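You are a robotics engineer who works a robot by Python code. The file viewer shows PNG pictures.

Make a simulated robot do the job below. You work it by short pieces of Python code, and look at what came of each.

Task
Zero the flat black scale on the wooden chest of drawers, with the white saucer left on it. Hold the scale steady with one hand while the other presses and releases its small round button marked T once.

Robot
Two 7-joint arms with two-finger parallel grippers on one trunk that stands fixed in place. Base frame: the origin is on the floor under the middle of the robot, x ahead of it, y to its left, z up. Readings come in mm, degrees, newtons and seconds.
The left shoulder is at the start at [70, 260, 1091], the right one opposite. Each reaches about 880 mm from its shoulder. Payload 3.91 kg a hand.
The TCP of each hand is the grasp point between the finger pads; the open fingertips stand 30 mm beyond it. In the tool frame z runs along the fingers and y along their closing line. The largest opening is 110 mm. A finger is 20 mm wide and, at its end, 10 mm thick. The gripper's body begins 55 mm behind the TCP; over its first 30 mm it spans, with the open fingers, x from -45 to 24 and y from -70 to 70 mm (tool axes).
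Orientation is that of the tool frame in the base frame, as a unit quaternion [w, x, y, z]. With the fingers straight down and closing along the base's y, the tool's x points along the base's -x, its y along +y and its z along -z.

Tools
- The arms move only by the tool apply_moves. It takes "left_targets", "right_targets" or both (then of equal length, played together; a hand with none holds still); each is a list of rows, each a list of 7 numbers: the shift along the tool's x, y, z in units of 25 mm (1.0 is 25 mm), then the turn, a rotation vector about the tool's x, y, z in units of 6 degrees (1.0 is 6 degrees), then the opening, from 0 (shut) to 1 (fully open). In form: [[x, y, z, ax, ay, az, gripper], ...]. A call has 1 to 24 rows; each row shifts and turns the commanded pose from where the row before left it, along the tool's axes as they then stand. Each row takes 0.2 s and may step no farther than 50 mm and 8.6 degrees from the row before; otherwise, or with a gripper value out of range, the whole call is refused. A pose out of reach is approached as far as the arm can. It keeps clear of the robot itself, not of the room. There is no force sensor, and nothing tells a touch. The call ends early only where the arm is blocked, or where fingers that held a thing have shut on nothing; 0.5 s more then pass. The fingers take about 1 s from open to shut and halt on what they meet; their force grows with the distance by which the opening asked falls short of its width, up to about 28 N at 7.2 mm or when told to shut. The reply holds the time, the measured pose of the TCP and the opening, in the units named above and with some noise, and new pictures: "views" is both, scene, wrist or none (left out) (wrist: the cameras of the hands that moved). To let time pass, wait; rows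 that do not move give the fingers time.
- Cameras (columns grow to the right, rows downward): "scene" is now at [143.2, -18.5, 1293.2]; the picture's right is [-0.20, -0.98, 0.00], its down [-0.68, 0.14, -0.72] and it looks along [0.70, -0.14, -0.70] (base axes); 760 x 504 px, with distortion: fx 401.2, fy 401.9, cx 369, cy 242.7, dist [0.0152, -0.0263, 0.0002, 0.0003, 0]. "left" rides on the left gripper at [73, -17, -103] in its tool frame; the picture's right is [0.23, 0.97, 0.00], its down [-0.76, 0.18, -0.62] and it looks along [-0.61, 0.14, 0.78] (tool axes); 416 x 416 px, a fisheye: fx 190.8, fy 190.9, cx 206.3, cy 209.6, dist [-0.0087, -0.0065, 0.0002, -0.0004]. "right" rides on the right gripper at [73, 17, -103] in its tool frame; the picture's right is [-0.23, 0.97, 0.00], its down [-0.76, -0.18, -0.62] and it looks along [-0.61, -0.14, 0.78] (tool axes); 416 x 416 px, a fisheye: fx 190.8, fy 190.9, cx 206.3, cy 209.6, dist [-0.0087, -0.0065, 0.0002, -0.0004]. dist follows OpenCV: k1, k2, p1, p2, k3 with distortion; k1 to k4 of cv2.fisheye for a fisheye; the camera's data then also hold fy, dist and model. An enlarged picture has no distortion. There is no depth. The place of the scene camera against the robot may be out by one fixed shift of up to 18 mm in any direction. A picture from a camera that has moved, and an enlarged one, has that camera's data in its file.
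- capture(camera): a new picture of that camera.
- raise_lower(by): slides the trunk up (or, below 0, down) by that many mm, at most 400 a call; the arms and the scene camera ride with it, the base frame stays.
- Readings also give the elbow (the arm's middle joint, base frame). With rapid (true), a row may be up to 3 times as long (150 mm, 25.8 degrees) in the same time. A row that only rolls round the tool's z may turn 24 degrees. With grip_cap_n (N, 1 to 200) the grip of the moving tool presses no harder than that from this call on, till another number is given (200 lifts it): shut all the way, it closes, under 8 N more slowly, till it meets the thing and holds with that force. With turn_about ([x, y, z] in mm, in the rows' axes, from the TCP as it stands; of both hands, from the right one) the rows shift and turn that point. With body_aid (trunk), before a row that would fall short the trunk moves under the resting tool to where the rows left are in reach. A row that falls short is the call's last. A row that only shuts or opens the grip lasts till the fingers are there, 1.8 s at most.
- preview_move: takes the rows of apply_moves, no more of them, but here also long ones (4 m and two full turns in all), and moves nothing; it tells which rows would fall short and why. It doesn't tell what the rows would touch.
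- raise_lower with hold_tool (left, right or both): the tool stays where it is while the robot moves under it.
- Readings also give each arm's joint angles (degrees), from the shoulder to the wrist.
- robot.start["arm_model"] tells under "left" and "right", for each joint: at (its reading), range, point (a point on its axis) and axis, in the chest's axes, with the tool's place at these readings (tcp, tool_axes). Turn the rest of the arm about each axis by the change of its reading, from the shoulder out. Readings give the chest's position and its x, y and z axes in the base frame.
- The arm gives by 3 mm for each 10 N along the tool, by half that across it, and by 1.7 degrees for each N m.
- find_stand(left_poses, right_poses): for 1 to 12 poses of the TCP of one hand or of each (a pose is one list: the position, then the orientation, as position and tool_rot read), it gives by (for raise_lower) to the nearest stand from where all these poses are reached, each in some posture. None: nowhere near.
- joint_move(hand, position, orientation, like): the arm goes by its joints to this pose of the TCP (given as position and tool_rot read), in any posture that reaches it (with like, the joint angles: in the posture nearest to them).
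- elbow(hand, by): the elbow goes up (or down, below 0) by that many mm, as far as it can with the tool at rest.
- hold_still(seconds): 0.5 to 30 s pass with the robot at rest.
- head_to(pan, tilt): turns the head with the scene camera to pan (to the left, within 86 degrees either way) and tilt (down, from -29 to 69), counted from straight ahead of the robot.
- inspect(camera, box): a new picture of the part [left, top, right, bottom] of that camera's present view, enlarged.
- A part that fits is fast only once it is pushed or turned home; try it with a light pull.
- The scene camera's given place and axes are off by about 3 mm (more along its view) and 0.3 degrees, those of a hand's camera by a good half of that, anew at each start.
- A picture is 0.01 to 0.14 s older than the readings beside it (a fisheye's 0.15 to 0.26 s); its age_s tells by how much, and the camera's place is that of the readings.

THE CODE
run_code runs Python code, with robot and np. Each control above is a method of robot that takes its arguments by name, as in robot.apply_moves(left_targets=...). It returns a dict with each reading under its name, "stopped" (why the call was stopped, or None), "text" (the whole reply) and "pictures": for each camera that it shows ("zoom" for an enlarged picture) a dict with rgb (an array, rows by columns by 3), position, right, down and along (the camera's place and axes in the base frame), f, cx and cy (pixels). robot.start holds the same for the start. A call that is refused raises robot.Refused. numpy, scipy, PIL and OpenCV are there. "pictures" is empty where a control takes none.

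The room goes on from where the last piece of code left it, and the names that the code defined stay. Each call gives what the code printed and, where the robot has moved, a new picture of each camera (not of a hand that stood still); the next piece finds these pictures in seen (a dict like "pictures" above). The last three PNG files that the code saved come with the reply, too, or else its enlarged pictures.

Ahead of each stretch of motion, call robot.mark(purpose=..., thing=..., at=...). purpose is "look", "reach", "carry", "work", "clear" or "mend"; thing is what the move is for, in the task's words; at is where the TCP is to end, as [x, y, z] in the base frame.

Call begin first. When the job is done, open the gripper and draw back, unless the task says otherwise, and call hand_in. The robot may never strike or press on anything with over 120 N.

Request:
begin()

```text
The code runs in /workdir/runs/start0.
time_s: 0.0
left_position: [564.4, 286.8, 1108.8]
left_tool_rot: [-0.001, 0.0, 1.0, 0.001]
left_width: 110.0
left_joint angles: [137.9, 20.2, -131.0, 76.4, -83.6, 47.3, 132.2]
left_elbow: [329.1, 370.1, 1347.4]
right_position: [374.6, -96.2, 1211.0]
right_tool_rot: [0.0, -0.001, 1.0, 0.0]
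right_width: 110.1
right_joint angles: [168.3, 9.0, -127.0, 104.6, -46.2, 69.3, -172.3]
right_elbow: [166.3, -292.1, 1456.0]
trunk travel left (down, up): [-601.0, 339.0]
chest position: [0.3, 1.2, 1090.9]
chest axes: [[1.0, 0.0004, -0.0001], [-0.0004, 1.0, -0.0001], [0.0001, 0.0001, 1.0]]
head pan, tilt: [-11.4, 44.3]
at 0 s; pictures: scene, right, left
```

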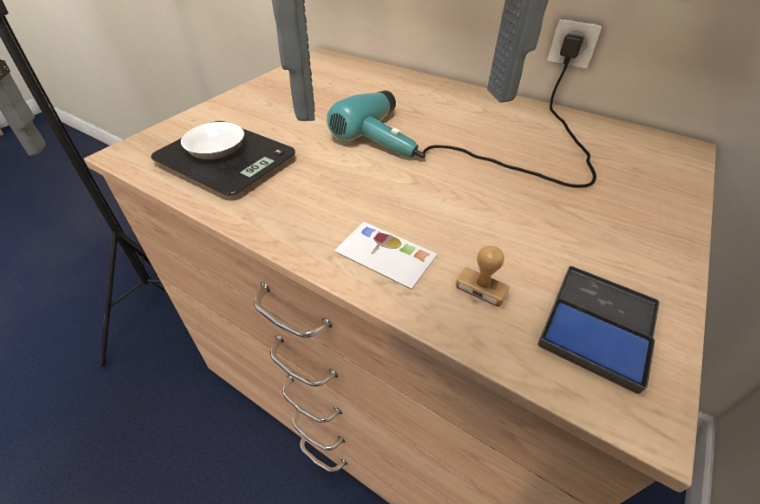

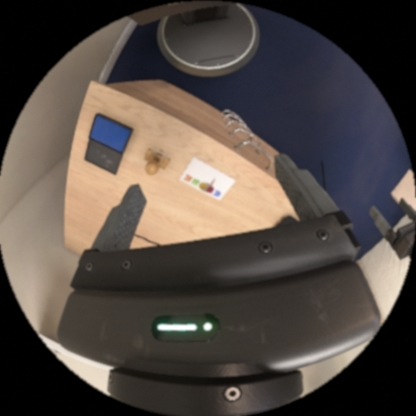

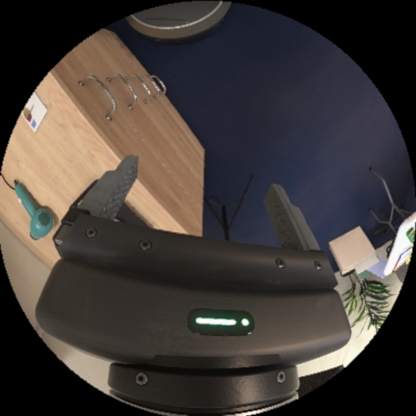

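```python
print(robot.start.keys())
for k,v in robot.start.items():
    if k not in ('pictures',): print(k, v)
for k,p in robot.start['pictures'].items():
    print(k, {a:b for a,b in p.items() if a!='rgb'})
z=robot.inspect(camera='scene', box=[140,100,310,213])
print({a:b for a,b in z['pictures']['zoom'].items() if a!='rgb'}, z['pictures']['zoom']['rgb'].shape)
```

```text
dict_keys(['stopped', 'text', 'time_s', 'left_position', 'left_tool_rot', 'left_width', 'left_joint angles', 'left_elbow', 'right_position', 'right_tool_rot', 'right_width', 'right_joint angles', 'right_elbow', 'trunk travel left (down, up)', 'chest position', 'chest axes', 'head pan, tilt', 'pictures', 'arm_model'])
stopped None
text time_s: 0.0
left_position: [564.4, 286.8, 1108.8]
left_tool_rot: [-0.001, 0.0, 1.0, 0.001]
left_width: 110.0
left_joint angles: [137.9, 20.2, -131.0, 76.4, -83.6, 47.3, 132.2]
left_elbow: [329.1, 370.1, 1347.4]
right_position: [374.6, -96.2, 1211.0]
right_tool_rot: [0.0, -0.001, 1.0, 0.0]
right_width: 110.1
right_joint angles: [168.3, 9.0, -127.0, 104.6, -46.2, 69.3, -172.3]
right_elbow: [166.3, -292.1, 1456.0]
trunk travel left (down, up): [-601.0, 339.0]
chest position: [0.3, 1.2, 1090.9]
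chest axes: [[1.0, 0.0004, -0.0001], [-0.0004, 1.0, -0.0001], [0.0001, 0.0001, 1.0]]
head pan, tilt: [-11.4, 44.3]
time_s 0.0
left_position [564.4, 286.8, 1108.8]
left_tool_rot [-0.001, 0.0, 1.0, 0.001]
left_width 110.0
left_joint angles [137.9, 20.2, -131.0, 76.4, -83.6, 47.3, 132.2]
left_elbow [329.1, 370.1, 1347.4]
right_position [374.6, -96.2, 1211.0]
right_tool_rot [0.0, -0.001, 1.0, 0.0]
right_width 110.1
right_joint angles [168.3, 9.0, -127.0, 104.6, -46.2, 69.3, -172.3]
right_elbow [166.3, -292.1, 1456.0]
trunk travel left (down, up) [-601.0, 339.0]
chest position [0.3, 1.2, 1090.9]
chest axes [[1.0, 0.0004, -0.0001], [-0.0004, 1.0, -0.0001], [0.0001, 0.0001, 1.0]]
head pan, tilt [-11.4, 44.3]
arm_model {'left': {'at': [137.87, 20.22, -131.0, 76.38, -83.65, 47.31, 132.2], 'range': [[-66.0, 170.0], [-23.0, 147.0], [-147.0, 147.0], [2.0, 144.0], [-84.0, 84.0], [-115.0, 115.0], [-172.0, 172.0]], 'point': [[69.8, 187.7, 0.1], [69.8, 260.1, 0.1], [141.3, 299.3, 79.1], [328.5, 368.9, 255.8], [526.3, 243.6, 261.0], [564.5, 285.9, 208.4], [564.4, 285.9, 153.4]], 'axis': [[0.0, -1.0, -0.0001], [-0.7417, 0.0, 0.6707], [-0.6294, -0.3456, -0.696], [0.4077, 0.6157, -0.6743], [-0.4558, -0.5027, -0.7345], [-0.7412, 0.6712, 0.0006], [0.0009, 0.0001, 1.0]], 'slides': [False, False, False, False, False, False, False], 'tcp': [564.3, 285.9, 18.4], 'tool_axes': [[-1.0, -0.0007, 0.0009], [-0.0007, 1.0, -0.0001], [-0.0009, -0.0001, -1.0]]}, 'right': {'at': [168.28, 9.03, -126.98, 104.58, -46.22, 69.33, -172.29], 'range': [[-66.0, 170.0], [-23.0, 147.0], [-147.0, 147.0], [2.0, 144.0], [-84.0, 84.0], [-115.0, 115.0], [-172.0, 172.0]], 'point': [[69.8, -187.9, 0.1], [69.8, -260.2, 0.1], [92.6, -278.1, 109.8], [164.8, -295.2, 366.0], [301.9, -107.4, 338.7], [373.8, -97.5, 311.5], [373.8,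 -97.5, 256.5]], 'axis': [[0.0, -1.0, -0.0001], [0.9792, 0.0, -0.203], [0.2005, -0.1571, 0.967], [-0.7631, 0.594, 0.2547], [0.3487, 0.0465, 0.9361], [-0.135, 0.9908, 0.001], [0.0011, 0.0012, -1.0]], 'slides': [False, False, False, False, False, False, False], 'tcp': [374.0, -97.3, 121.5], 'tool_axes': [[-1.0, -0.0009, -0.0011], [-0.0009, 1.0, 0.0012], [0.0011, 0.0012, -1.0]]}}
scene {'position': array([ 143.2,  -18.5, 1293.2]), 'right': array([-1.965e-01, -9.805e-01,  1.000e-04]), 'down': array([-0.6844,  0.1371, -0.7161]), 'along': array([ 0.7021, -0.1408, -0.698 ]), 'f': 401.2, 'cx': 369.0, 'cy': 242.7, 'fy': 401.9, 'dist': array([ 0.0152, -0.0263,  0.0002,  0.0003,  0.    ]), 'model': 'radial', 'age_s': 0.03}
right {'position': array([ 301.6,  -81. , 1315.1]), 'right': array([0.2257, 0.9742, 0.0017]), 'down': array([ 0.7616, -0.1776,  0.6232]), 'along': array([ 0.6074, -0.1393, -0.782 ]), 'f': 190.8, 'cx': 206.3, 'cy': 209.6, 'fy': 190.9, 'dist': array([-0.0087, -0.0065,  0.0002, -0.0004]), 'model': 'fisheye', 'age_s': 0.187}
left {'position': array([ 492.7,  270.4, 1213.2]), 'right': array([-2.273e-01,  9.738e-01, -7.000e-04]), 'down': array([0.7621, 0.1784, 0.6224]), 'along': array([ 0.6063,  0.141 , -0.7826]), 'f': 190.8, 'cx': 206.3, 'cy': 209.6, 'fy': 190.9, 'dist': array([-0.0087, -0.0065,  0.0002, -0.0004]), 'model': 'fisheye', 'age_s': 0.246}
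{'position': array([ 143.2,  -18.5, 1293.2]), 'right': array([-1.965e-01, -9.805e-01,  1.000e-04]), 'down': array([-0.6844,  0.1371, -0.7161]), 'along': array([ 0.7021, -0.1408, -0.698 ]), 'f': 1795.1, 'cx': 1023.7, 'cy': 636.8, 'age_s': 0.03} (505, 760, 3)
at 0 s; pictures: 002_zoom.png
```

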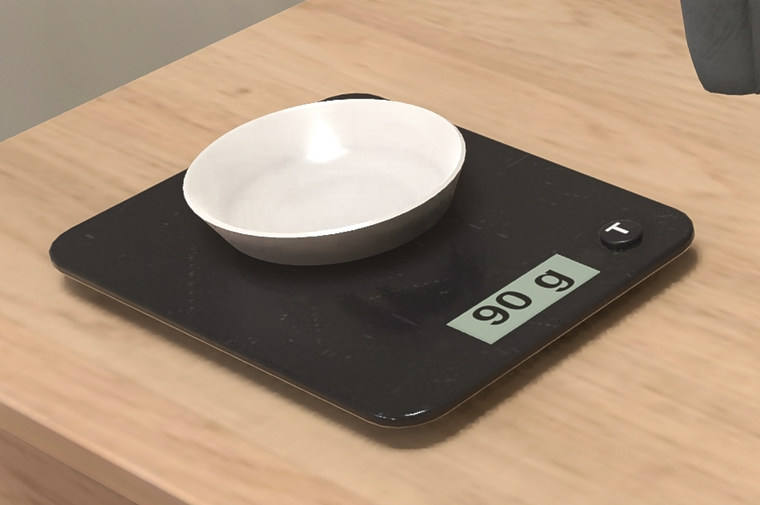

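```python
from PIL import Image
import cv2
Z={}
Z['scale']=z['pictures']['zoom']
def zoom(name,cam,box):
    r=robot.inspect(camera=cam, box=box); p=r['pictures']['zoom']; Z[name]=p
    Image.fromarray(p['rgb']).save(name+'.png')
    print(name,{a:b for a,b in p.items() if a!='rgb'}, p['rgb'].shape)
    return p
zoom('s_card','scene',[320,195,530,335])
zoom('r_card','right',[130,125,250,245])
zoom('l_card','left',[0,70,120,190])
```

```text
s_card {'position': array([ 143.2,  -18.5, 1293.2]), 'right': array([-1.965e-01, -9.805e-01,  1.000e-04]), 'down': array([-0.6844,  0.1371, -0.7161]), 'along': array([ 0.7021, -0.1408, -0.698 ]), 'f': 1449.6, 'cx': 178.2, 'cy': 171.9, 'age_s': 0.03} (505, 760, 3)
r_card {'position': array([ 301.6,  -81. , 1315.1]), 'right': array([0.2257, 0.9742, 0.0017]), 'down': array([ 0.7616, -0.1776,  0.6232]), 'along': array([ 0.6074, -0.1393, -0.782 ]), 'f': 587.3, 'cx': 268.6, 'cy': 298.4, 'age_s': 0.187} (416, 416, 3)
l_card {'position': array([ 492.7,  270.4, 1213.2]), 'right': array([-2.273e-01,  9.738e-01, -7.000e-04]), 'down': array([0.7621, 0.1784, 0.6224]), 'along': array([ 0.6063,  0.141 , -0.7826]), 'f': 204.6, 'cx': 438.6, 'cy': 438.6, 'age_s': 0.246} (416, 416, 3)
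at 0 s; pictures: s_card.png, r_card.png, l_card.png
```

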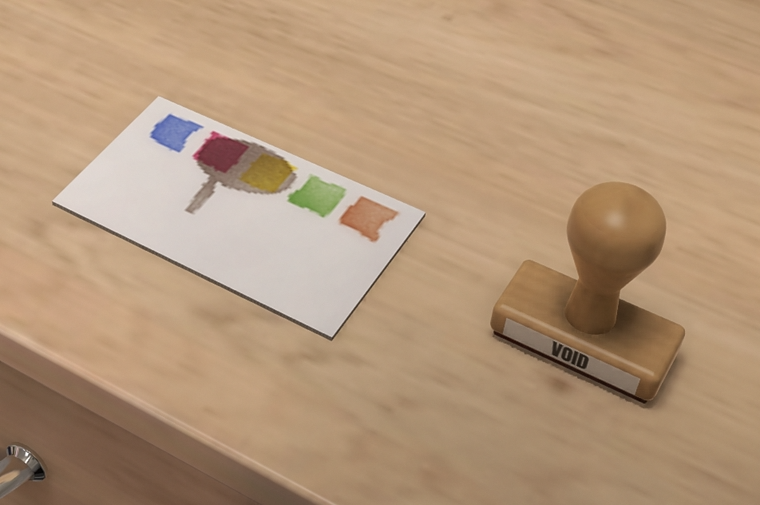

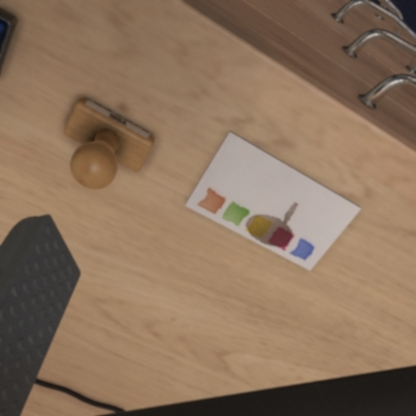

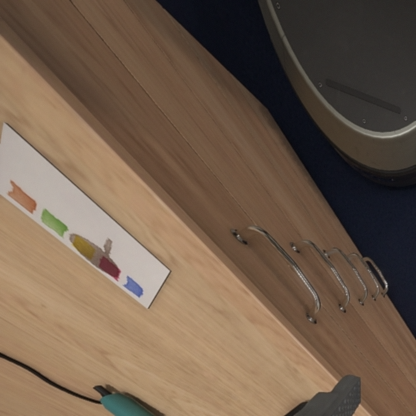

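```python
def ray(p,u,v):
    fy=p.get('fy',p['f'])
    K=np.array([[p['f'],0,p['cx']],[0,fy,p['cy']],[0,0,1.]])
    pt=np.array([[[u,v]]],float)
    m=p.get('model')
    if m=='fisheye': x,y=cv2.fisheye.undistortPoints(pt,K,np.array(p['dist'],float))[0,0]
    elif m=='radial': x,y=cv2.undistortPoints(pt,K,np.array(p['dist'],float))[0,0]
    else: x,y=(u-p['cx'])/p['f'],(v-p['cy'])/fy
    d=x*np.array(p['right'])+y*np.array(p['down'])+np.array(p['along'])
    return np.array(p['position'],float), d/np.linalg.norm(d)
def tri(rays):
    A=np.zeros((3,3));b=np.zeros(3)
    for o,d in rays:
        M=np.eye(3)-np.outer(d,d);A+=M;b+=M@o
    X=np.linalg.solve(A,b)
    return X,[float(np.linalg.norm(np.cross(X-o,d))) for o,d in rays]
def onz(r,z):
    o,d=r; return o+d*(z-o[2])/d[2]
np.set_printoptions(precision=2,suppress=True)
S=[(158,96.5),(425,213),(331,337.5),(53,202)]
R=[(310,270),(186,206),(230,131),(361,208)]
L=[(148,308),None,(4,122),(170,270)]
for s,r,l in zip(S,R,L):
    rs=ray(Z['s_card'],*s);rr=ray(Z['r_card'],*r)
    print('SR',tri([rs,rr]))
    if l:
        rl=ray(Z['l_card'],*l)
        print(' RL',tri([rr,rl]));print(' SL',tri([rs,rl]))
zoom('s_f1','scene',[260,40,386,124])
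zoom('s_f2','scene',[450,30,576,114])
zoom('s_f3','scene',[0,80,126,164])
```

```text
SR (array([ 641.42, -112.94,  846.9 ]), [4.108253864022154, 4.108253864022115])
 RL (array([ 617.97, -114.56,  878.04]), [0.5884894273275683, 0.5884894273276993])
 SL (array([ 613.18, -105.56,  880.38]), [5.474229459937252, 5.474229459937174])
SR (array([ 543.92, -209.49,  848.95]), [3.154893066934773, 3.154893066934915])
SR (array([ 484.48, -151.56,  850.56]), [3.54045766809853, 3.5404576680986075])
 RL (array([ 474.05, -151.13,  878.47]), [1.6146946249940575, 1.6146946249941043])
 SL (array([ 471.61, -144.77,  877.84]), [6.6046051909306955, 6.604605190930671])
SR (array([585.05, -55.39, 844.44]), [3.669892496273008, 3.6698924962730377])
 RL (array([563.52, -60.66, 879.01]), [0.6529939677632197, 0.6529939677634367])
 SL (array([559.25, -52.85, 880.21]), [6.341194215583224, 6.341194215583294])
s_f1 {'position': array([ 143.2,  -18.5, 1293.2]), 'right': array([-0.2 , -0.98,  0.  ]), 'down': array([-0.68,  0.14, -0.72]), 'along': array([ 0.7 , -0.14, -0.7 ]), 'f': 2420.4, 'cx': 657.0, 'cy': 1218.5, 'age_s': 0.03} (505, 760, 3)
s_f2 {'position': array([ 143.2,  -18.5, 1293.2]), 'right': array([-0.2 , -0.98,  0.  ]), 'down': array([-0.68,  0.14, -0.72]), 'along': array([ 0.7 , -0.14, -0.7 ]), 'f': 2408.0, 'cx': -483.2, 'cy': 1273.9, 'age_s': 0.03} (505, 760, 3)
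s_f3 {'position': array([ 143.2,  -18.5, 1293.2]), 'right': array([-0.2 , -0.98,  0.  ]), 'down': array([-0.68,  0.14, -0.72]), 'along': array([ 0.7 , -0.14, -0.7 ]), 'f': 2320.2, 'cx': 2163.3, 'cy': 955.3, 'age_s': 0.03} (505, 760, 3)
at 0 s; pictures: s_f1.png, s_f2.png, s_f3.png
```

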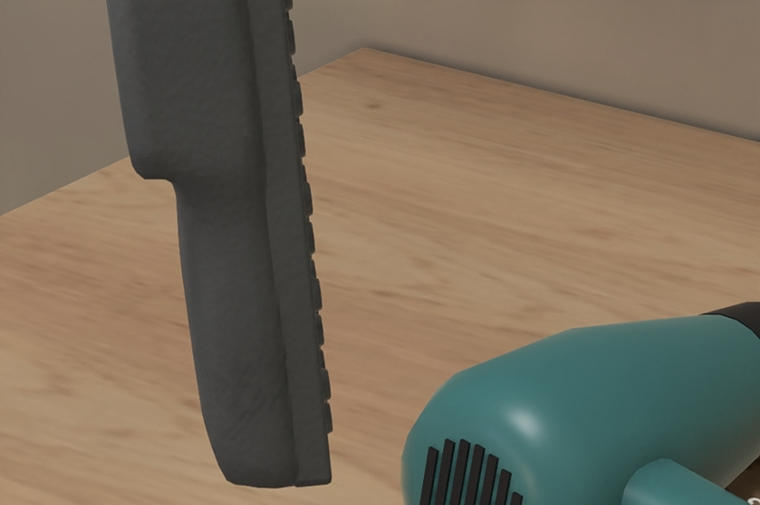

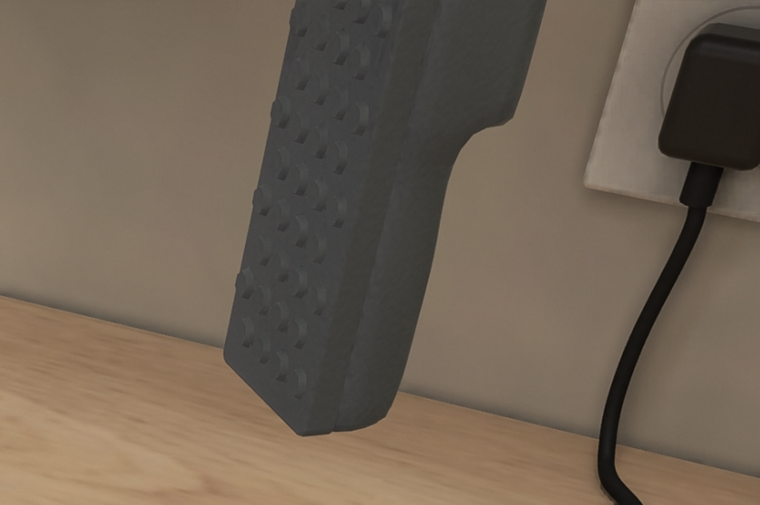

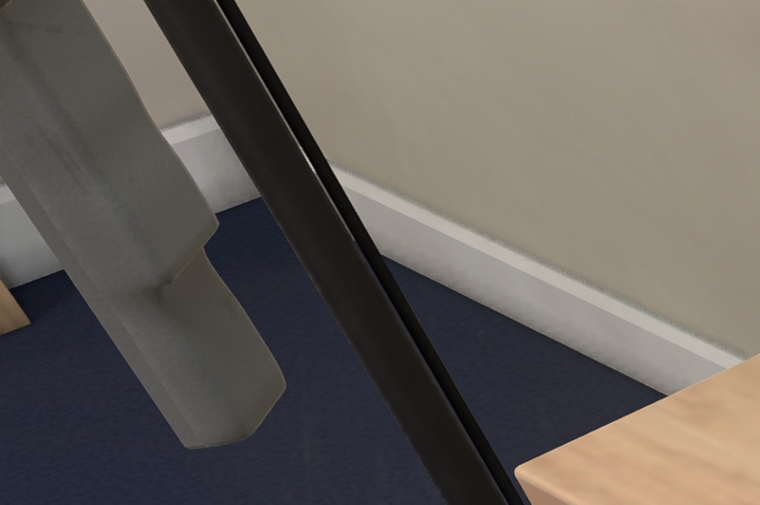

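```python
from scipy.optimize import least_squares
from scipy.spatial.transform import Rotation as Rot
def q2R(q): return Rot.from_quat([q[1],q[2],q[3],q[0]]).as_matrix()
def R2q(R):
    x,y,z,w=Rot.from_matrix(R).as_quat(); return [w,x,y,z]
def corr(p,x):
    q=dict(p);Rr=Rot.from_rotvec(np.radians(x[3:6])).as_matrix()
    q['position']=np.array(p['position'])+x[:3]
    for k in('right','down','along'): q[k]=Rr@np.array(p[k])
    return q
def proj(p,X):
    d=np.array(X,float)-p['position'];c=np.array([d@p['right'],d@p['down'],d@p['along']])
    fy=p.get('fy',p['f']);K=np.array([[p['f'],0,p['cx']],[0,fy,p['cy']],[0,0,1.]]);m=p.get('model')
    if m=='fisheye': return cv2.fisheye.projectPoints(c.reshape(1,1,3),np.zeros(3),np.zeros(3),K,np.array(p['dist'],float))[0][0,0]
    if m=='radial': return cv2.projectPoints(c.reshape(1,1,3),np.zeros(3),np.zeros(3),K,np.array(p['dist'],float))[0][0,0]
    return np.array([p['f']*c[0]/c[2]+p['cx'],fy*c[1]/c[2]+p['cy']])
st=robot.start
def tp(st,h,v): return np.array(st[h+'_position'])+q2R(st[h+'_tool_rot'])@np.array(v,float)
def res(x):
    r=[];w=x[6];zt=x[7]
    for nm,uv,X in [('s_f1',(331,483),tp(st,'right',[w,55.5,30])),('s_f2',(300,435),tp(st,'right',[w,-55.5,30])),('s_f2',(224,357),tp(st,'right',[-w,-55.5,30])),('s_f3',(187,447),tp(st,'left',[w,-55.5,30]))]:
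        o,d=ray(corr(Z[nm],x),*uv); r+=list(np.cross(X-o,d)/1.0)
    for i,(s,rr,l) in enumerate(zip(S,R,L)):
        X=np.array([x[8+2*i],x[9+2*i],zt])
        o,d=ray(corr(Z['s_card'],x),*s); r+=list(np.cross(X-o,d)/0.5)
        o,d=ray(Z['r_card'],*rr); r+=list(np.cross(X-o,d)/3)
        if l: o,d=ray(Z['l_card'],*l); r+=list(np.cross(X-o,d)/3)
    r+=list(x[3:6]/0.3)
    return np.array(r)
x0=np.array([0,0,0,0,0,0,9,878,618,-114,530,-200,474,-151,563,-60.])
f=least_squares(res,x0);print(f.x,f.fun);XS=f.x[:6]
zt=f.x[7]-1
sc=corr(Z['scale'],XS)
for h in (15,20,25):
    print(h,[onz(ray(sc,*uv),zt+h) for uv in [(50,250),(400,420),(693,228),(355,94),(620,229)]])
s0=corr(st['pictures']['scene'],XS)
print('top',[onz(ray(s0,*uv),zt) for uv in [(85,158),(320,48),(716,144),(692,480)]])
print('dryer',[onz(ray(s0,*uv),zt+30) for uv in [(338,124),(388,100),(415,152)]])
zoom('s_btn','scene',[220,130,310,190]);zoom('s_near','scene',[180,155,270,215]);zoom('s_left','scene',[140,115,230,175])
```

```text
[  10.3   -10.62   -4.73    0.04   -0.29   -0.09    9.35  878.29  617.63
 -113.39  527.64 -203.67  473.87 -150.01  563.14  -60.28] [-0.02 -0.2  -0.01 -0.14 -0.19 -0.07 -0.18 -0.29 -0.05 -0.31  0.34 -0.19
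  0.06  0.02  0.06 -0.26  0.15 -0.2  -0.3  -0.18  0.09  0.03  0.01  0.02
 -0.16 -0.04 -0.07  0.08  0.04  0.05 -0.15  0.42 -0.13 -0.56 -0.31  0.43
  0.04  0.08  0.03 -0.04 -0.03 -0.03 -0.38 -0.27  0.19  0.13 -0.95 -0.29]
15 [array([859.07, 235.95, 892.29]), array([712.3 ,  89.93, 892.29]), array([823.32, -23.43, 892.29]), array([972.47, 122.08, 892.29]), array([828.62,   6.38, 892.29])]
20 [array([850.17, 232.6 , 897.29]), array([705.25,  88.42, 897.29]), array([814.87, -23.5 , 897.29]), array([962.14, 120.17, 897.29]), array([820.1 ,   5.93, 897.29])]
25 [array([841.26, 229.26, 902.29]), array([698.19,  86.92, 902.29]), array([806.42, -23.57, 902.29]), array([951.8 , 118.26, 902.29]), array([811.58,   5.48, 902.29])]
top [array([904.17, 368.15, 877.29]), array([1409.81, -134.57,  877.29]), array([ 709.96, -843.96,  877.29]), array([ 203.95, -342.04,  877.29])]
dryer [array([ 881.96, -113.39,  907.29]), array([ 966.38, -234.52,  907.29]), array([ 752.03, -233.06,  907.29])]
s_btn {'position': array([ 143.2,  -18.5, 1293.2]), 'right': array([-0.2 , -0.98,  0.  ]), 'down': array([-0.68,  0.14, -0.72]), 'along': array([ 0.7 , -0.14, -0.7 ]), 'f': 3383.7, 'cx': 1256.1, 'cy': 947.7, 'age_s': 0.03} (505, 760, 3)
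s_near {'position': array([ 143.2,  -18.5, 1293.2]), 'right': array([-0.2 , -0.98,  0.  ]), 'down': array([-0.68,  0.14, -0.72]), 'along': array([ 0.7 , -0.14, -0.7 ]), 'f': 3383.7, 'cx': 1592.3, 'cy': 737.4, 'age_s': 0.03} (505, 760, 3)
s_left {'position': array([ 143.2,  -18.5, 1293.2]), 'right': array([-0.2 , -0.98,  0.  ]), 'down': array([-0.68,  0.14, -0.72]), 'along': array([ 0.7 , -0.14, -0.7 ]), 'f': 3378.8, 'cx': 1927.4, 'cy': 1072.4, 'age_s': 0.03} (505, 760, 3)
at 0 s; pictures: s_btn.png, s_near.png, s_left.png
```

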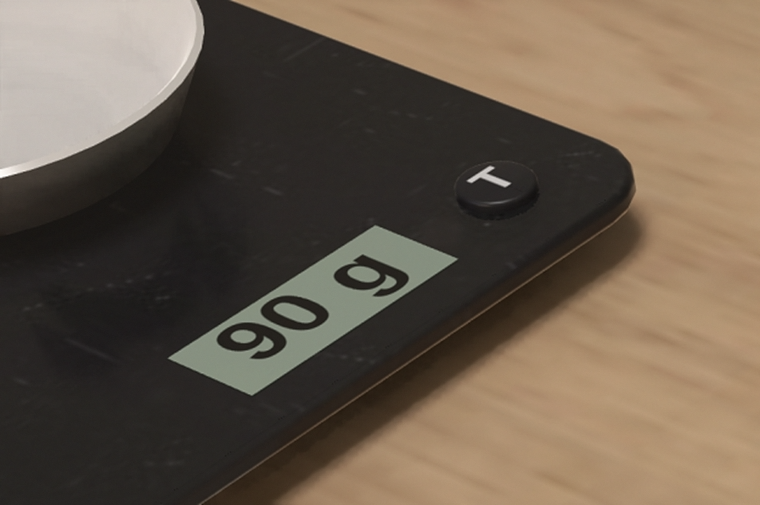

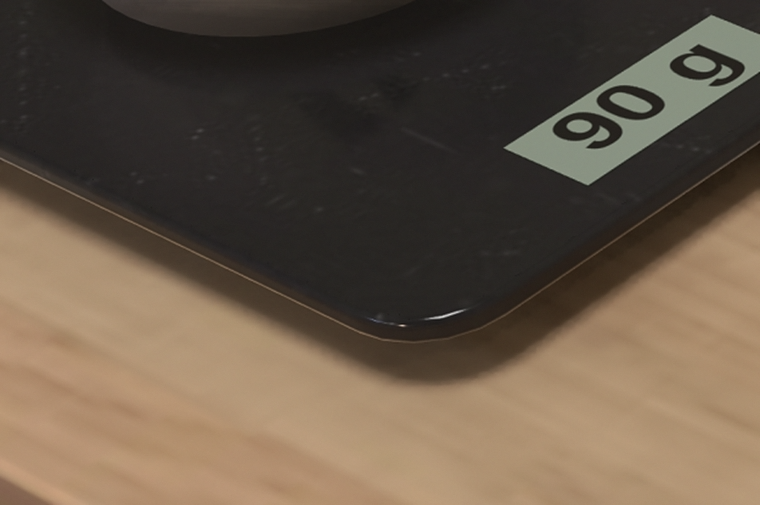

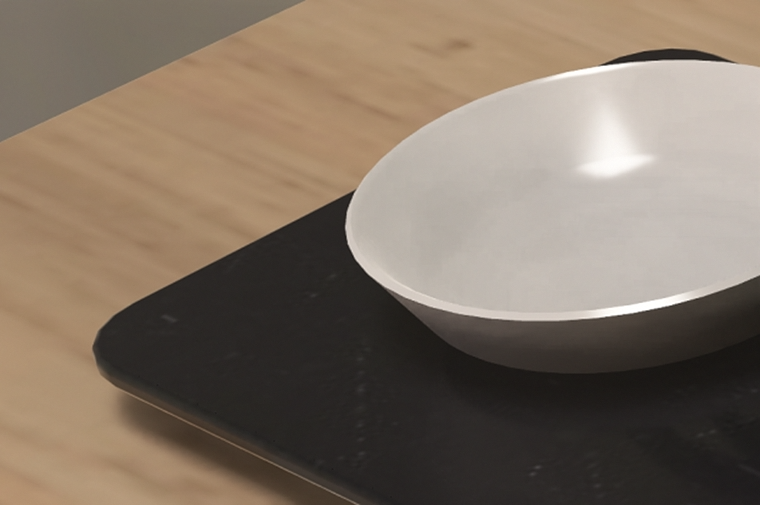

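```python
def topview(p,z,x0,x1,y0,y1,s=2.5):
    xs=np.arange(x1,x0,-1/s);ys=np.arange(y1,y0,-1/s)
    X,Y=np.meshgrid(xs,ys,indexing='ij');P=np.stack([X,Y,np.full_like(X,z)],-1)-p['position']
    c=np.stack([P@p['right'],P@p['down'],P@p['along']],-1)
    u=p['f']*c[...,0]/c[...,2]+p['cx'];v=p['f']*c[...,1]/c[...,2]+p['cy']
    im=cv2.remap(p['rgb'],u.astype('f4'),v.astype('f4'),cv2.INTER_LINEAR)
    for x in range(int(np.ceil(x0/50)*50),int(x1),50):
        cv2.line(im,(0,int((x1-x)*s)),(im.shape[1],int((x1-x)*s)),(0,255,255),1);cv2.putText(im,str(x),(2,int((x1-x)*s)-2),0,.4,(255,0,0))
    for y in range(int(np.ceil(y0/50)*50),int(y1),50):
        cv2.line(im,(int((y1-y)*s),0),(int((y1-y)*s),im.shape[0]),(0,255,255),1);cv2.putText(im,str(y),(int((y1-y)*s)+2,12),0,.4,(255,0,0))
    return im
Image.fromarray(topview(sc,897,660,1000,-70,270,2.2)).save('top.png')
# gripper body outline from own camera
pl=st['pictures']['left'];Rl=q2R(st['left_tool_rot']);tl=np.array(st['left_position'])
for uv in [(55,240),(62,222),(335,275),(36,315),(50,345),(352,335),(340,355),(110,368),(300,372),(58,260),(338,292)]:
    o,d=ray(pl,*uv);o=Rl.T@(o-tl);d=Rl.T@d
    print(uv,[o+d*(xx-o[0])/d[0] for xx in (24,30)])
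def ori(az,tilt,roll=0):
    R0=np.array([[-1,0,0],[0,1,0],[0,0,-1.]])
    return Rot.from_euler('z',az,degrees=True).as_matrix()@Rot.from_euler('y',-tilt,degrees=True).as_matrix()@R0@Rot.from_euler('z',roll,degrees=True).as_matrix()
for tilt in (15,20,25,30,35,40,50):
    for roll in (0,90,-90,180):
        Rr=ori(20,tilt,roll);P=np.array([816,6,900])-30*Rr[:,2]
        try:
            r=robot.find_stand(right_poses=[list(P)+R2q(Rr)]);print(tilt,roll,r['text'][:150].replace('\n',' | '))
        except Exception as e: print(tilt,roll,e)
```

```text
(55, 240) [array([ 24.  , -56.17, -73.37]), array([ 30.  , -51.16, -77.24])]
(62, 222) [array([ 24.  , -58.11, -65.02]), array([ 30.  , -52.86, -69.94])]
(335, 275) [array([ 24.  ,  51.21, -71.11]), array([ 30.  ,  42.77, -75.26])]
(36, 315) [array([ 24.  , -50.18, -99.25]), array([ 30.  , -45.92, -99.88])]
(50, 345) [array([  24.  ,  -43.18, -105.24]), array([  30.  ,  -39.8 , -105.12])]
(352, 335) [array([ 24.  ,  48.74, -99.37]), array([ 30.  ,  40.61, -99.98])]
(340, 355) [array([  24.  ,   39.32, -105.09]), array([  30.  ,   32.37, -104.99])]
(110, 368) [array([  24.  ,  -26.84, -104.97]), array([  30.  ,  -25.51, -104.88])]
(300, 372) [array([  24.  ,   21.23, -106.02]), array([  30.  ,   16.54, -105.8 ])]
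(58, 260) [array([ 24.  , -50.86, -80.1 ]), array([ 30.  , -46.51, -83.13])]
(338, 292) [array([ 24.  ,  48.65, -79.64]), array([ 30.  ,  40.53, -82.73])]
15 0 by: None
15 90 by: None
15 -90 by: None
15 180 by: None
20 0 by: None
20 90 by: None
20 -90 by: None
20 180 by: None
25 0 by: None
25 90 by: None
25 -90 by: None
25 180 by: None
30 0 by: None
30 90 by: None
30 -90 by: None
30 180 by: None
35 0 by: None
35 90 by: None
35 -90 by: None
35 180 by: None
40 0 by: 0.0
40 90 by: 0.0
40 -90 by: 0.0
40 180 by: 0.0
50 0 by: 0.0
50 90 by: 0.0
50 -90 by: 0.0
50 180 by: 0.0
at 0 s; pictures: scene, top.png
```

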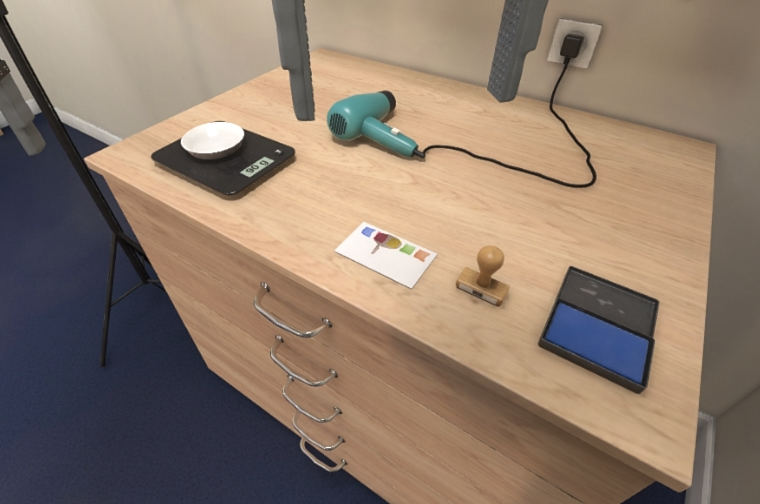

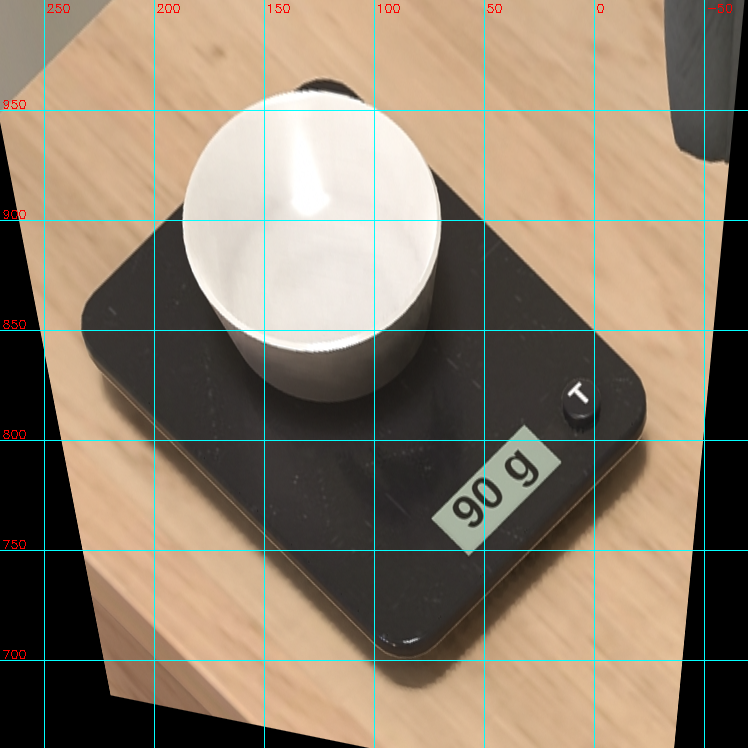

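```python
from scipy.spatial import cKDTree
from scipy.spatial.transform import Slerp
def boxpts(x,y,z,s=5):
    g=[np.linspace(a,b,max(2,int((b-a)/s)+1)) for a,b in (x,y,z)]
    return np.stack(np.meshgrid(*g),-1).reshape(-1,3)
def handpts(h,w):
    cy=-17 if h=='left' else 17
    return np.vstack([boxpts((-10,10),(w/2,w/2+15),(-55,30)),boxpts((-10,10),(-w/2-15,-w/2),(-55,30)),boxpts((-45,24),(-65,65),(-125,-55)),boxpts((-45,45),(-45,45),(-230,-125)),boxpts((24,95),(cy-22,cy+22),(-135,-90))])
for lt in (15,20,30):
    Rl_=ori(0,lt);Pl=np.array([715,87,886])-30*Rl_[:,2];A=handpts('left',52)@Rl_.T+Pl
    for az,rt in ((25,42),(30,42),(35,43),(40,45),(45,47)):
        Rr=ori(az,rt);P=np.array([821,9,906])-30*Rr[:,2];B=handpts('right',0)@Rr.T+P
        r=robot.find_stand(left_poses=[list(Pl)+R2q(Rl_)],right_poses=[list(P)+R2q(Rr)])
        print(lt,az,rt,round(cKDTree(A).query(B)[0].min(),1),r['text'])
def rows_from(poses,grips):
    out=[]
    for (p0,R0),(p1,R1),g in zip(poses[:-1],poses[1:],grips):
        out.append([float(v) for v in list(R0.T@(p1-p0)/25)+list(np.degrees(Rot.from_matrix(R0.T@R1).as_rotvec())/6)+[g]])
    return out
def path(p0,R0,p1,R1,n,g0,g1,via=None,ease=True):
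    t=np.linspace(0,1,n+1);s=t*t*(3-2*t) if ease else t
    sl=Slerp([0,1],Rot.from_matrix([R0,R1]));p0=np.array(p0,float);p1=np.array(p1,float)
    c=(p0+p1)/2 if via is None else np.array(via,float)
    poses=[((1-a)**2*p0+2*a*(1-a)*c+a*a*p1,sl(a).as_matrix()) for a in s]
    return rows_from(poses,[g0+(g1-g0)*a for a in t[1:]])
def cur(r,h): return np.array(r[h+'_position'],float),q2R(r[h+'_tool_rot'])
RL=ori(0,20);RR=ori(35,43)
PL0=np.array([692,87,935])-30*RL[:,2]
PR0=np.array([795,-9,960])-30*RR[:,2]
lr=path(*cur(st,'left'),PL0,RL,18,1,0.62,via=[650,130,1080])
rr=path(*cur(st,'right'),PR0,RR,18,1,0,via=[620,-110,1120])
pv=robot.preview_move(left_targets=lr,right_targets=rr);print(pv['text'])
```

```text
15 25 42 0.4 by: 0.0
15 30 42 0.5 by: 0.0
15 35 43 0.2 by: 0.0
15 40 45 1.3 by: 0.0
15 45 47 4.7 by: None
20 25 42 0.5 by: 0.0
20 30 42 0.9 by: 0.0
20 35 43 1.5 by: 0.0
20 40 45 5.3 by: 0.0
20 45 47 10.3 by: None
30 25 42 0.4 by: 0.0
30 30 42 1.8 by: 0.0
30 35 43 8.7 by: 0.0
30 40 45 15.7 by: 0.0
30 45 47 21.8 by: None
right hand would fall short: row 6, 7, 8, 9, 10, 11, 12, 13, 14, 15, 16, 18 (row 6: joint 3, 7 at its end (1 is at the shoulder); short by 31.0 mm and 3.0 degrees; another posture of the arm reaches the last pose; with body_aid the robot looks for a place from which the rows are in reach)
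at 0 s; pictures: scene
```

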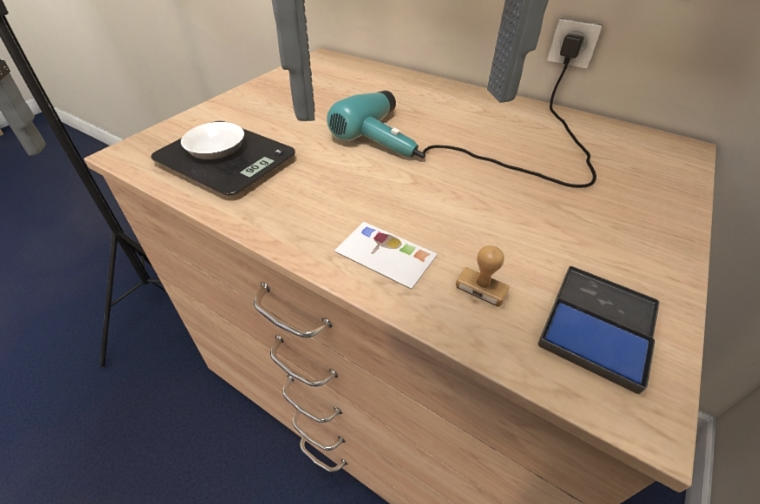

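```python
for lt in (30,40,45):
    Rl_=ori(0,lt);Pl=np.array([714,87,887])-30*Rl_[:,2];T=cKDTree(handpts('left',50)@Rl_.T+Pl)
    for az,rt in ((20,41),(30,42),(35,43),(40,45)):
        o=[]
        for roll in (-90,-45,0,20,45,90,135,160,180,200,225,270):
            Rr=ori(az,rt,roll);P=np.array([821,9,906])-30*Rr[:,2];B=handpts('right',0)@Rr.T+P
            o.append(f"{roll}:{T.query(B)[0].min():.0f}")
        print(lt,az,rt,' '.join(o))
for az,rt in ((30,42),(38,45)):
  for roll in (0,20,40,60,90,135):
    Rr=ori(az,rt,roll);P0=np.array([800,-5,950])-30*Rr[:,2];P1=np.array([824,10,903])-30*Rr[:,2]
    rr=path(*cur(st,'right'),P0,Rr,20,1,0,via=[620,-110,1120],ease=False)+path(P0,Rr,P1,Rr,3,0,0)
    print(az,rt,roll,robot.preview_move(right_targets=rr)['text'][:230])
```

```text
30 20 41 -90:5 -45:1 0:1 20:1 45:0 90:2 135:1 160:1 180:1 200:1 225:6 270:5
30 30 42 -90:22 -45:1 0:3 20:8 45:1 90:1 135:10 160:3 180:3 200:1 225:12 270:22
30 35 43 -90:29 -45:2 0:9 20:9 45:2 90:0 135:20 160:8 180:9 200:3 225:13 270:29
30 40 45 -90:36 -45:11 0:16 20:12 45:13 90:1 135:32 160:12 180:16 200:12 225:12 270:36
40 20 41 -90:11 -45:2 0:11 20:2 45:0 90:16 135:2 160:3 180:1 200:10 225:21 270:11
40 30 42 -90:30 -45:7 0:10 20:22 45:1 90:12 135:12 160:15 180:10 200:6 225:27 270:30
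40 35 43 -90:39 -45:8 0:19 20:24 45:2 90:8 135:23 160:20 180:19 200:7 225:28 270:39
40 40 45 -90:47 -45:15 0:27 20:24 45:13 90:3 135:35 160:25 180:27 200:18 225:27 270:47
45 20 41 -90:13 -45:8 0:18 20:2 45:0 90:18 135:8 160:6 180:0 200:17 225:28 270:13
45 30 42 -90:34 -45:15 0:17 20:24 45:1 90:20 135:17 160:21 180:14 200:13 225:35 270:34
45 35 43 -90:43 -45:16 0:23 20:32 45:2 90:16 135:26 160:27 180:23 200:13 225:36 270:43
45 40 45 -90:52 -45:19 0:32 20:32 45:13 90:11 135:36 160:31 180:32 200:21 225:35 270:52
30 42 0 right hand would fall short: row 5, 6, 7, 8, 9, 10, 11, 12, 13, 14, 15, 16, 17, 18, 19, 20 (row 5: joint 3, 7 at its end (1 is at the shoulder); short by 21.0 mm and 2.0 degrees; another posture of the arm reaches the last pose; w
30 42 20 right hand would fall short: row 7, 8, 9, 10, 11, 12, 13, 14, 15, 17, 19, 21 (row 7: joint 3, 7 at its end (1 is at the shoulder); short by 8.0 mm and 1.0 degrees; another posture of the arm reaches the last pose; with body_aid th
30 42 40 right hand would fall short: row 23 (row 23: joint 3, 7 at its end (1 is at the shoulder); short by 8.0 mm and 1.0 degrees; another posture of the arm reaches the last pose; with body_aid the robot looks for a place from which the
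30 42 60 every row is in reach
30 42 90 every row is in reach
30 42 135 every row is in reach
38 45 0 right hand would fall short: row 5, 6, 7, 8, 9, 10, 11, 12, 13, 14, 15, 16, 17, 18, 19, 20 (row 5: joint 3, 7 at its end (1 is at the shoulder); short by 26.0 mm and 3.0 degrees; another posture of the arm reaches the last pose; w
38 45 20 right hand would fall short: row 6, 7, 8, 9, 10, 11, 12, 13, 14, 15, 16, 17, 18, 19, 20, 23 (row 6: joint 3, 7 at its end (1 is at the shoulder); short by 8.0 mm and 1.0 degrees; another posture of the arm reaches the last pose; w
38 45 40 right hand would fall short: row 14, 16, 18, 20, 22 (row 14: joint 3, 7 at its end (1 is at the shoulder); short by 24.0 mm and 2.0 degrees; another posture of the arm reaches the last pose; with body_aid the robot looks for a pla
38 45 60 every row is in reach
38 45 90 every row is in reach
38 45 135 every row is in reach
at 0 s; pictures: scene
```

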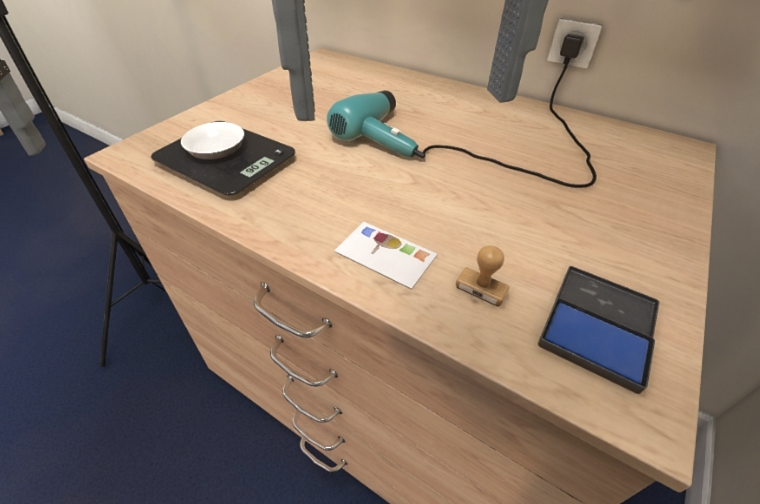

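```python
for lt in (25,30,35):
    Rl_=ori(0,lt);Pl=np.array([714,87,887])-30*Rl_[:,2];T=cKDTree(handpts('left',50)@Rl_.T+Pl)
    for az,rt in ((35,44),(38,45),(40,46)):
        o=[]
        for roll in (110,120,125,130,135,140,150):
            Rr=ori(az,rt,roll);P=np.array([824,11,907])-30*Rr[:,2];B=handpts('right',0)@Rr.T+P
            o.append(f"{roll}:{T.query(B)[0].min():.0f}")
        print(lt,az,rt,' '.join(o))
RL=ori(0,30)
for az,rt,roll in ((38,45,130),(38,47,130),(40,48,130)):
    RR=ori(az,rt,roll)
    PL0=np.array([688,87,930])-30*RL[:,2];PL1=np.array([716,87,887])-30*RL[:,2]
    PR0=np.array([810,0,950])-30*RR[:,2];PR1=np.array([834,13,900])-30*RR[:,2]
    lr=path(*cur(st,'left'),PL0,RL,20,1,0.62,via=[640,130,1040],ease=False)+path(PL0,RL,PL1,RL,3,.62,.62)
    rr=path(*cur(st,'right'),PR0,RR,20,1,0,via=[720,-130,1120],ease=False)+path(PR0,RR,PR1,RR,3,0,0)
    print(np.degrees(Rot.from_matrix(cur(st,'right')[1].T@RR).magnitude()),robot.preview_move(left_targets=lr,right_targets=rr)['text'])
    B=handpts('right',0)@RR.T+PR1; print(B[len(boxpts((-10,10),(0,15),(-55,30)))*2:][:,2].min())
```

```text
25 35 44 110:4 120:20 125:26 130:23 135:19 140:14 150:5
25 38 45 110:2 120:17 125:25 130:31 135:25 140:20 150:11
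25 40 46 110:2 120:14 125:22 130:30 135:30 140:25 150:16
30 35 44 110:17 120:29 125:26 130:23 135:20 140:15 150:6
30 38 45 110:14 120:30 125:34 130:31 135:26 140:21 150:13
30 40 46 110:12 120:27 125:35 130:37 135:31 140:26 150:17
35 35 44 110:30 120:30 125:28 130:26 135:21 140:16 150:11
35 38 45 110:26 120:37 125:35 130:33 135:28 140:23 150:16
35 40 46 110:24 120:40 125:40 130:38 135:33 140:28 150:19
100.24986336037009 every row is in reach
904.4418105783338
100.95466227569798 every row is in reach
900.3989176686579
99.61947185012284 every row is in reach
898.3769810103012
at 0 s; pictures: scene
```

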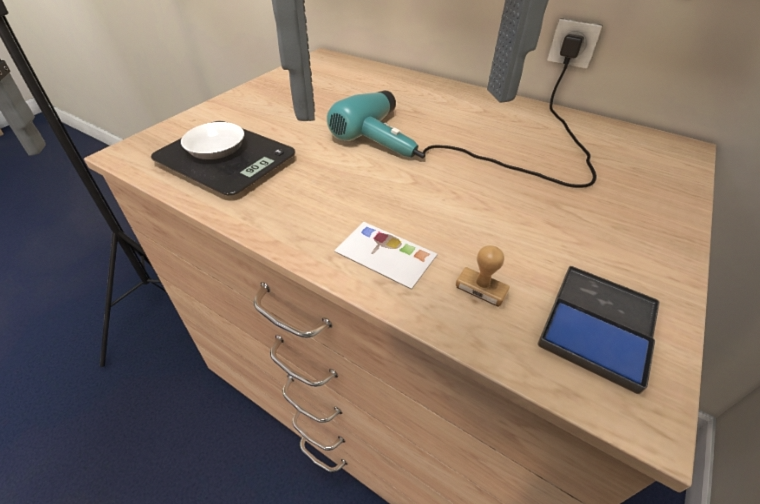

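```python
RL=ori(0,30);RR=ori(38,45,130)
PL0=np.array([690,87,925])-30*RL[:,2]
PR0=np.array([820,6,950])-30*RR[:,2]
lr=path(*cur(st,'left'),PL0,RL,22,1,0.62,via=[620,130,1040])
rr=path(*cur(st,'right'),PR0,RR,22,1,0,via=[760,-130,1100])
def play(p,Rm,rows):
    out=[]
    for r in rows:
        p=p+Rm@(np.array(r[:3])*25);Rm=Rm@Rot.from_rotvec(np.radians(np.array(r[3:6])*6)).as_matrix();out.append((p,Rm,r[6]))
    return out
ds=[]
for (p,A,g),(q,B,h) in zip(play(*cur(st,'left'),lr),play(*cur(st,'right'),rr)):
    ds.append(cKDTree(handpts('left',g*110)@A.T+p).query(handpts('right',h*110)@B.T+q)[0].min())
print(np.array(ds))
pv=robot.preview_move(left_targets=lr,right_targets=rr)['text'];print(pv)
if min(ds)>20 and 'every row' in pv:
    robot.mark(purpose='reach',thing='the flat black scale (left hand) and its button marked T (right hand)',at=[float(v) for v in PL0])
    r1=robot.apply_moves(left_targets=lr,right_targets=rr);print(r1['text']);print(PL0,PR0)
```

```text
[279.29 271.71 261.03 249.42 234.79 216.47 199.29 185.15 170.38 155.91
 134.03 114.21 102.21  90.54  77.21  69.24  66.11  66.51  57.46  47.44
  40.98  38.76]
every row is in reach
time_s: 4.9
left_position: [674.8, 85.1, 952.1]
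left_tool_rot: [0.257, -0.002, 0.966, -0.002]
left_width: 70.0
left_joint angles: [113.6, 7.5, -114.0, 80.8, -64.3, -2.2, 164.3]
left_elbow: [420.3, 283.0, 1233.8]
right_position: [803.3, -7.8, 972.9]
right_tool_rot: [0.039, 0.664, 0.641, 0.382]
right_width: 0.1
right_joint angles: [103.8, 0.5, -116.2, 44.5, -34.1, 16.4, -116.2]
right_elbow: [440.9, -238.5, 1171.7]
left joints allow a turn about the tool's z of: [350.0, -10.0]
right joints allow a turn about the tool's z of: [360.0, -80.0]
trunk travel left (down, up): [-601.0, 339.0]
chest position: [0.2, 0.8, 1090.9]
chest axes: [[1.0, 0.0, -0.0001], [0.0, 1.0, 0.0003], [0.0001, -0.0003, 1.0]]
head pan, tilt: [-11.4, 44.3]
[675.    87.   950.98] [803.28  -7.06 971.21]
at 5 s; pictures: scene, right, left
```

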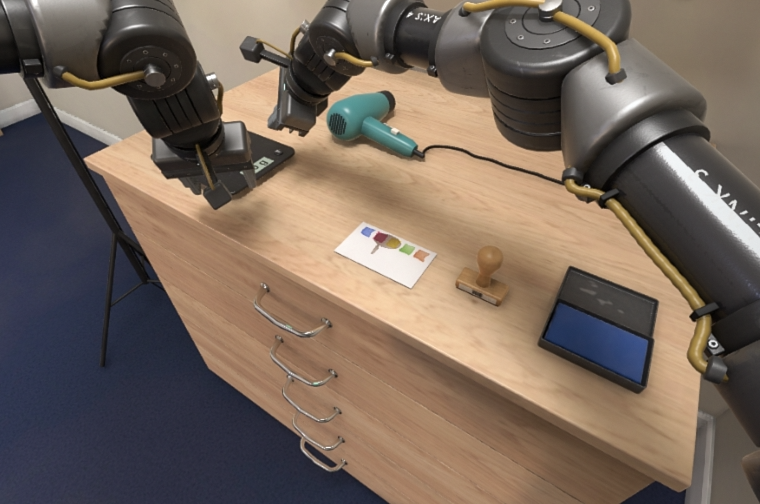

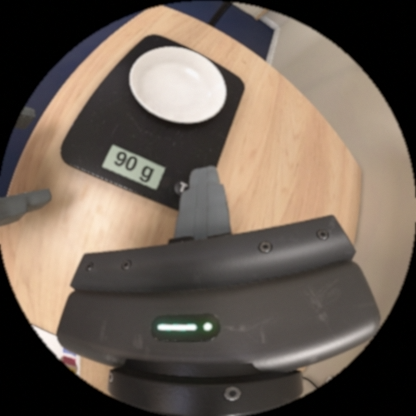

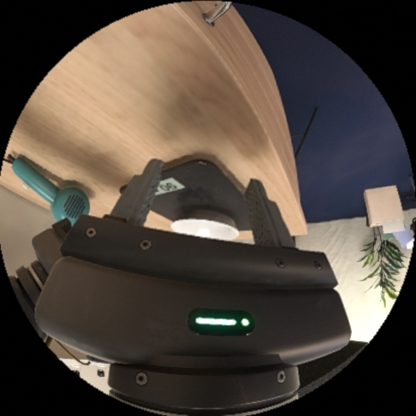

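```python
zoom('r1_disp','right',[95,115,205,225])
zoom('l1_corner','left',[140,125,250,235])
zoom('r1_btn','right',[160,150,230,220])
```

```text
r1_disp {'position': array([ 751.7,    6.6, 1087.5]), 'right': array([ 0.83, -0.37,  0.42]), 'down': array([-0.41, -0.91, -0.01]), 'along': array([ 0.39, -0.17, -0.91]), 'f': 566.9, 'cx': 419.6, 'cy': 360.2, 'age_s': 0.179} (416, 416, 3)
l1_corner {'position': array([ 562.1,   68.3, 1006.8]), 'right': array([-0.2 ,  0.97, -0.12]), 'down': array([0.35, 0.18, 0.92]), 'along': array([ 0.92,  0.14, -0.38]), 'f': 648.0, 'cx': 253.4, 'cy': 324.0, 'age_s': 0.239} (416, 416, 3)
r1_btn {'position': array([ 751.7,    6.6, 1087.5]), 'right': array([ 0.83, -0.37,  0.42]), 'down': array([-0.41, -0.91, -0.01]), 'along': array([ 0.39, -0.17, -0.91]), 'f': 1077.7, 'cx': 276.5, 'cy': 355.9, 'age_s': 0.179} (416, 416, 3)
at 5 s; pictures: r1_disp.png, l1_corner.png, r1_btn.png
```

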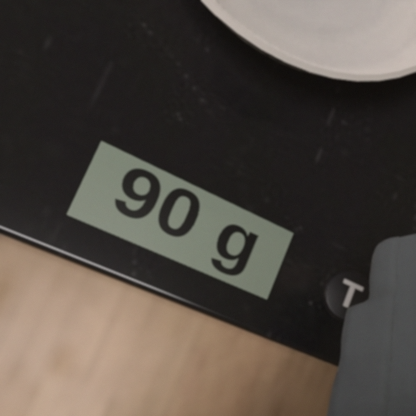

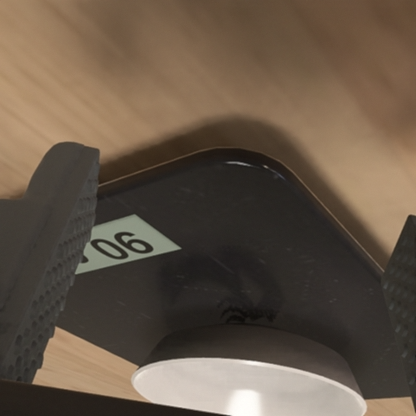

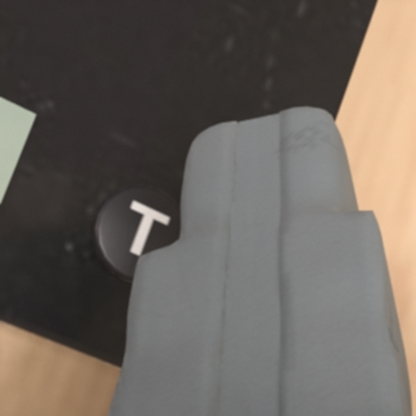

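```python
sb=corr(Z['s_btn'],XS)
pts={'TL':[(sb,(168,358)),(Z['r1_disp'],(101.5,141)),(Z['l1_corner'],(182,249))],
'BL':[(sb,(251,395)),(Z['r1_disp'],(66,214)),(Z['l1_corner'],(134,214))],
'TR':[(sb,(376,225)),(Z['r1_disp'],(293.5,233.5))],
'BR':[(sb,(458,259)),(Z['r1_disp'],(267,299.5))],
'Tjoin':[(sb,(481,173.5)),(Z['r1_btn'],(150,212))],
'Tfoot':[(sb,(507,185)),(Z['r1_btn'],(135,253))]}
for k,v in pts.items():
    rs=[ray(p,*uv) for p,uv in v];print(k,tri(rs))
    if len(rs)==3: print('   RL',tri(rs[1:]),'SR',tri(rs[:2]))
zoom('l1_c2','left',[180,140,230,190])
zoom('r1_corner','right',[10,110,120,220])
zoom('s1','scene',[200,90,326,200])
```

```text
TL (array([764.99,  72.28, 898.61]), [2.224578407537873, 0.5459050680403743, 1.8950164161673482])
   RL (array([765.17,  71.21, 900.28]), [0.030502058122692844, 0.030502058122684656]) SR (array([765.53,  73.42, 896.1 ]), [0.6969531410091867, 0.6969531410090934])
BL (array([747.76,  55.29, 898.85]), [2.3341583875972995, 0.5310498173530699, 1.9930884173153145])
   RL (array([748.13,  54.21, 900.35]), [0.34843850934328263, 0.348438509343246]) SR (array([748.15,  56.42, 896.54]), [0.8566455549767504, 0.856645554976776])
TR (array([808.5 ,  30.7 , 895.95]), [1.1345838658812089, 1.1345838658812089])
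BR (array([791.06,  13.65, 896.34]), [1.322698776029457, 1.322698776029448])
Tjoin (array([819.97,   7.51, 899.15]), [1.182886469369646, 1.1828864693696284])
Tfoot (array([814.2 ,   1.94, 899.15]), [1.4207645206718769, 1.4207645206718806])
l1_c2 {'position': array([ 562.1,   68.3, 1006.8]), 'right': array([-0.2 ,  0.97, -0.12]), 'down': array([0.35, 0.18, 0.92]), 'along': array([ 0.92,  0.14, -0.38]), 'f': 1478.0, 'cx': 218.7, 'cy': 568.4, 'age_s': 0.239} (416, 416, 3)
r1_corner {'position': array([ 751.7,    6.6, 1087.5]), 'right': array([ 0.83, -0.37,  0.42]), 'down': array([-0.41, -0.91, -0.01]), 'along': array([ 0.39, -0.17, -0.91]), 'f': 186.0, 'cx': 398.7, 'cy': 398.7, 'age_s': 0.179} (416, 416, 3)
s1 {'position': array([ 143.1,  -19. , 1293.3]), 'right': array([-0.2 , -0.98, -0.  ]), 'down': array([-0.68,  0.14, -0.72]), 'along': array([ 0.7 , -0.14, -0.7 ]), 'f': 1846.8, 'cx': 867.1, 'cy': 700.5, 'age_s': 0.022} (505, 760, 3)
at 5 s; pictures: l1_c2.png, r1_corner.png, s1.png
```

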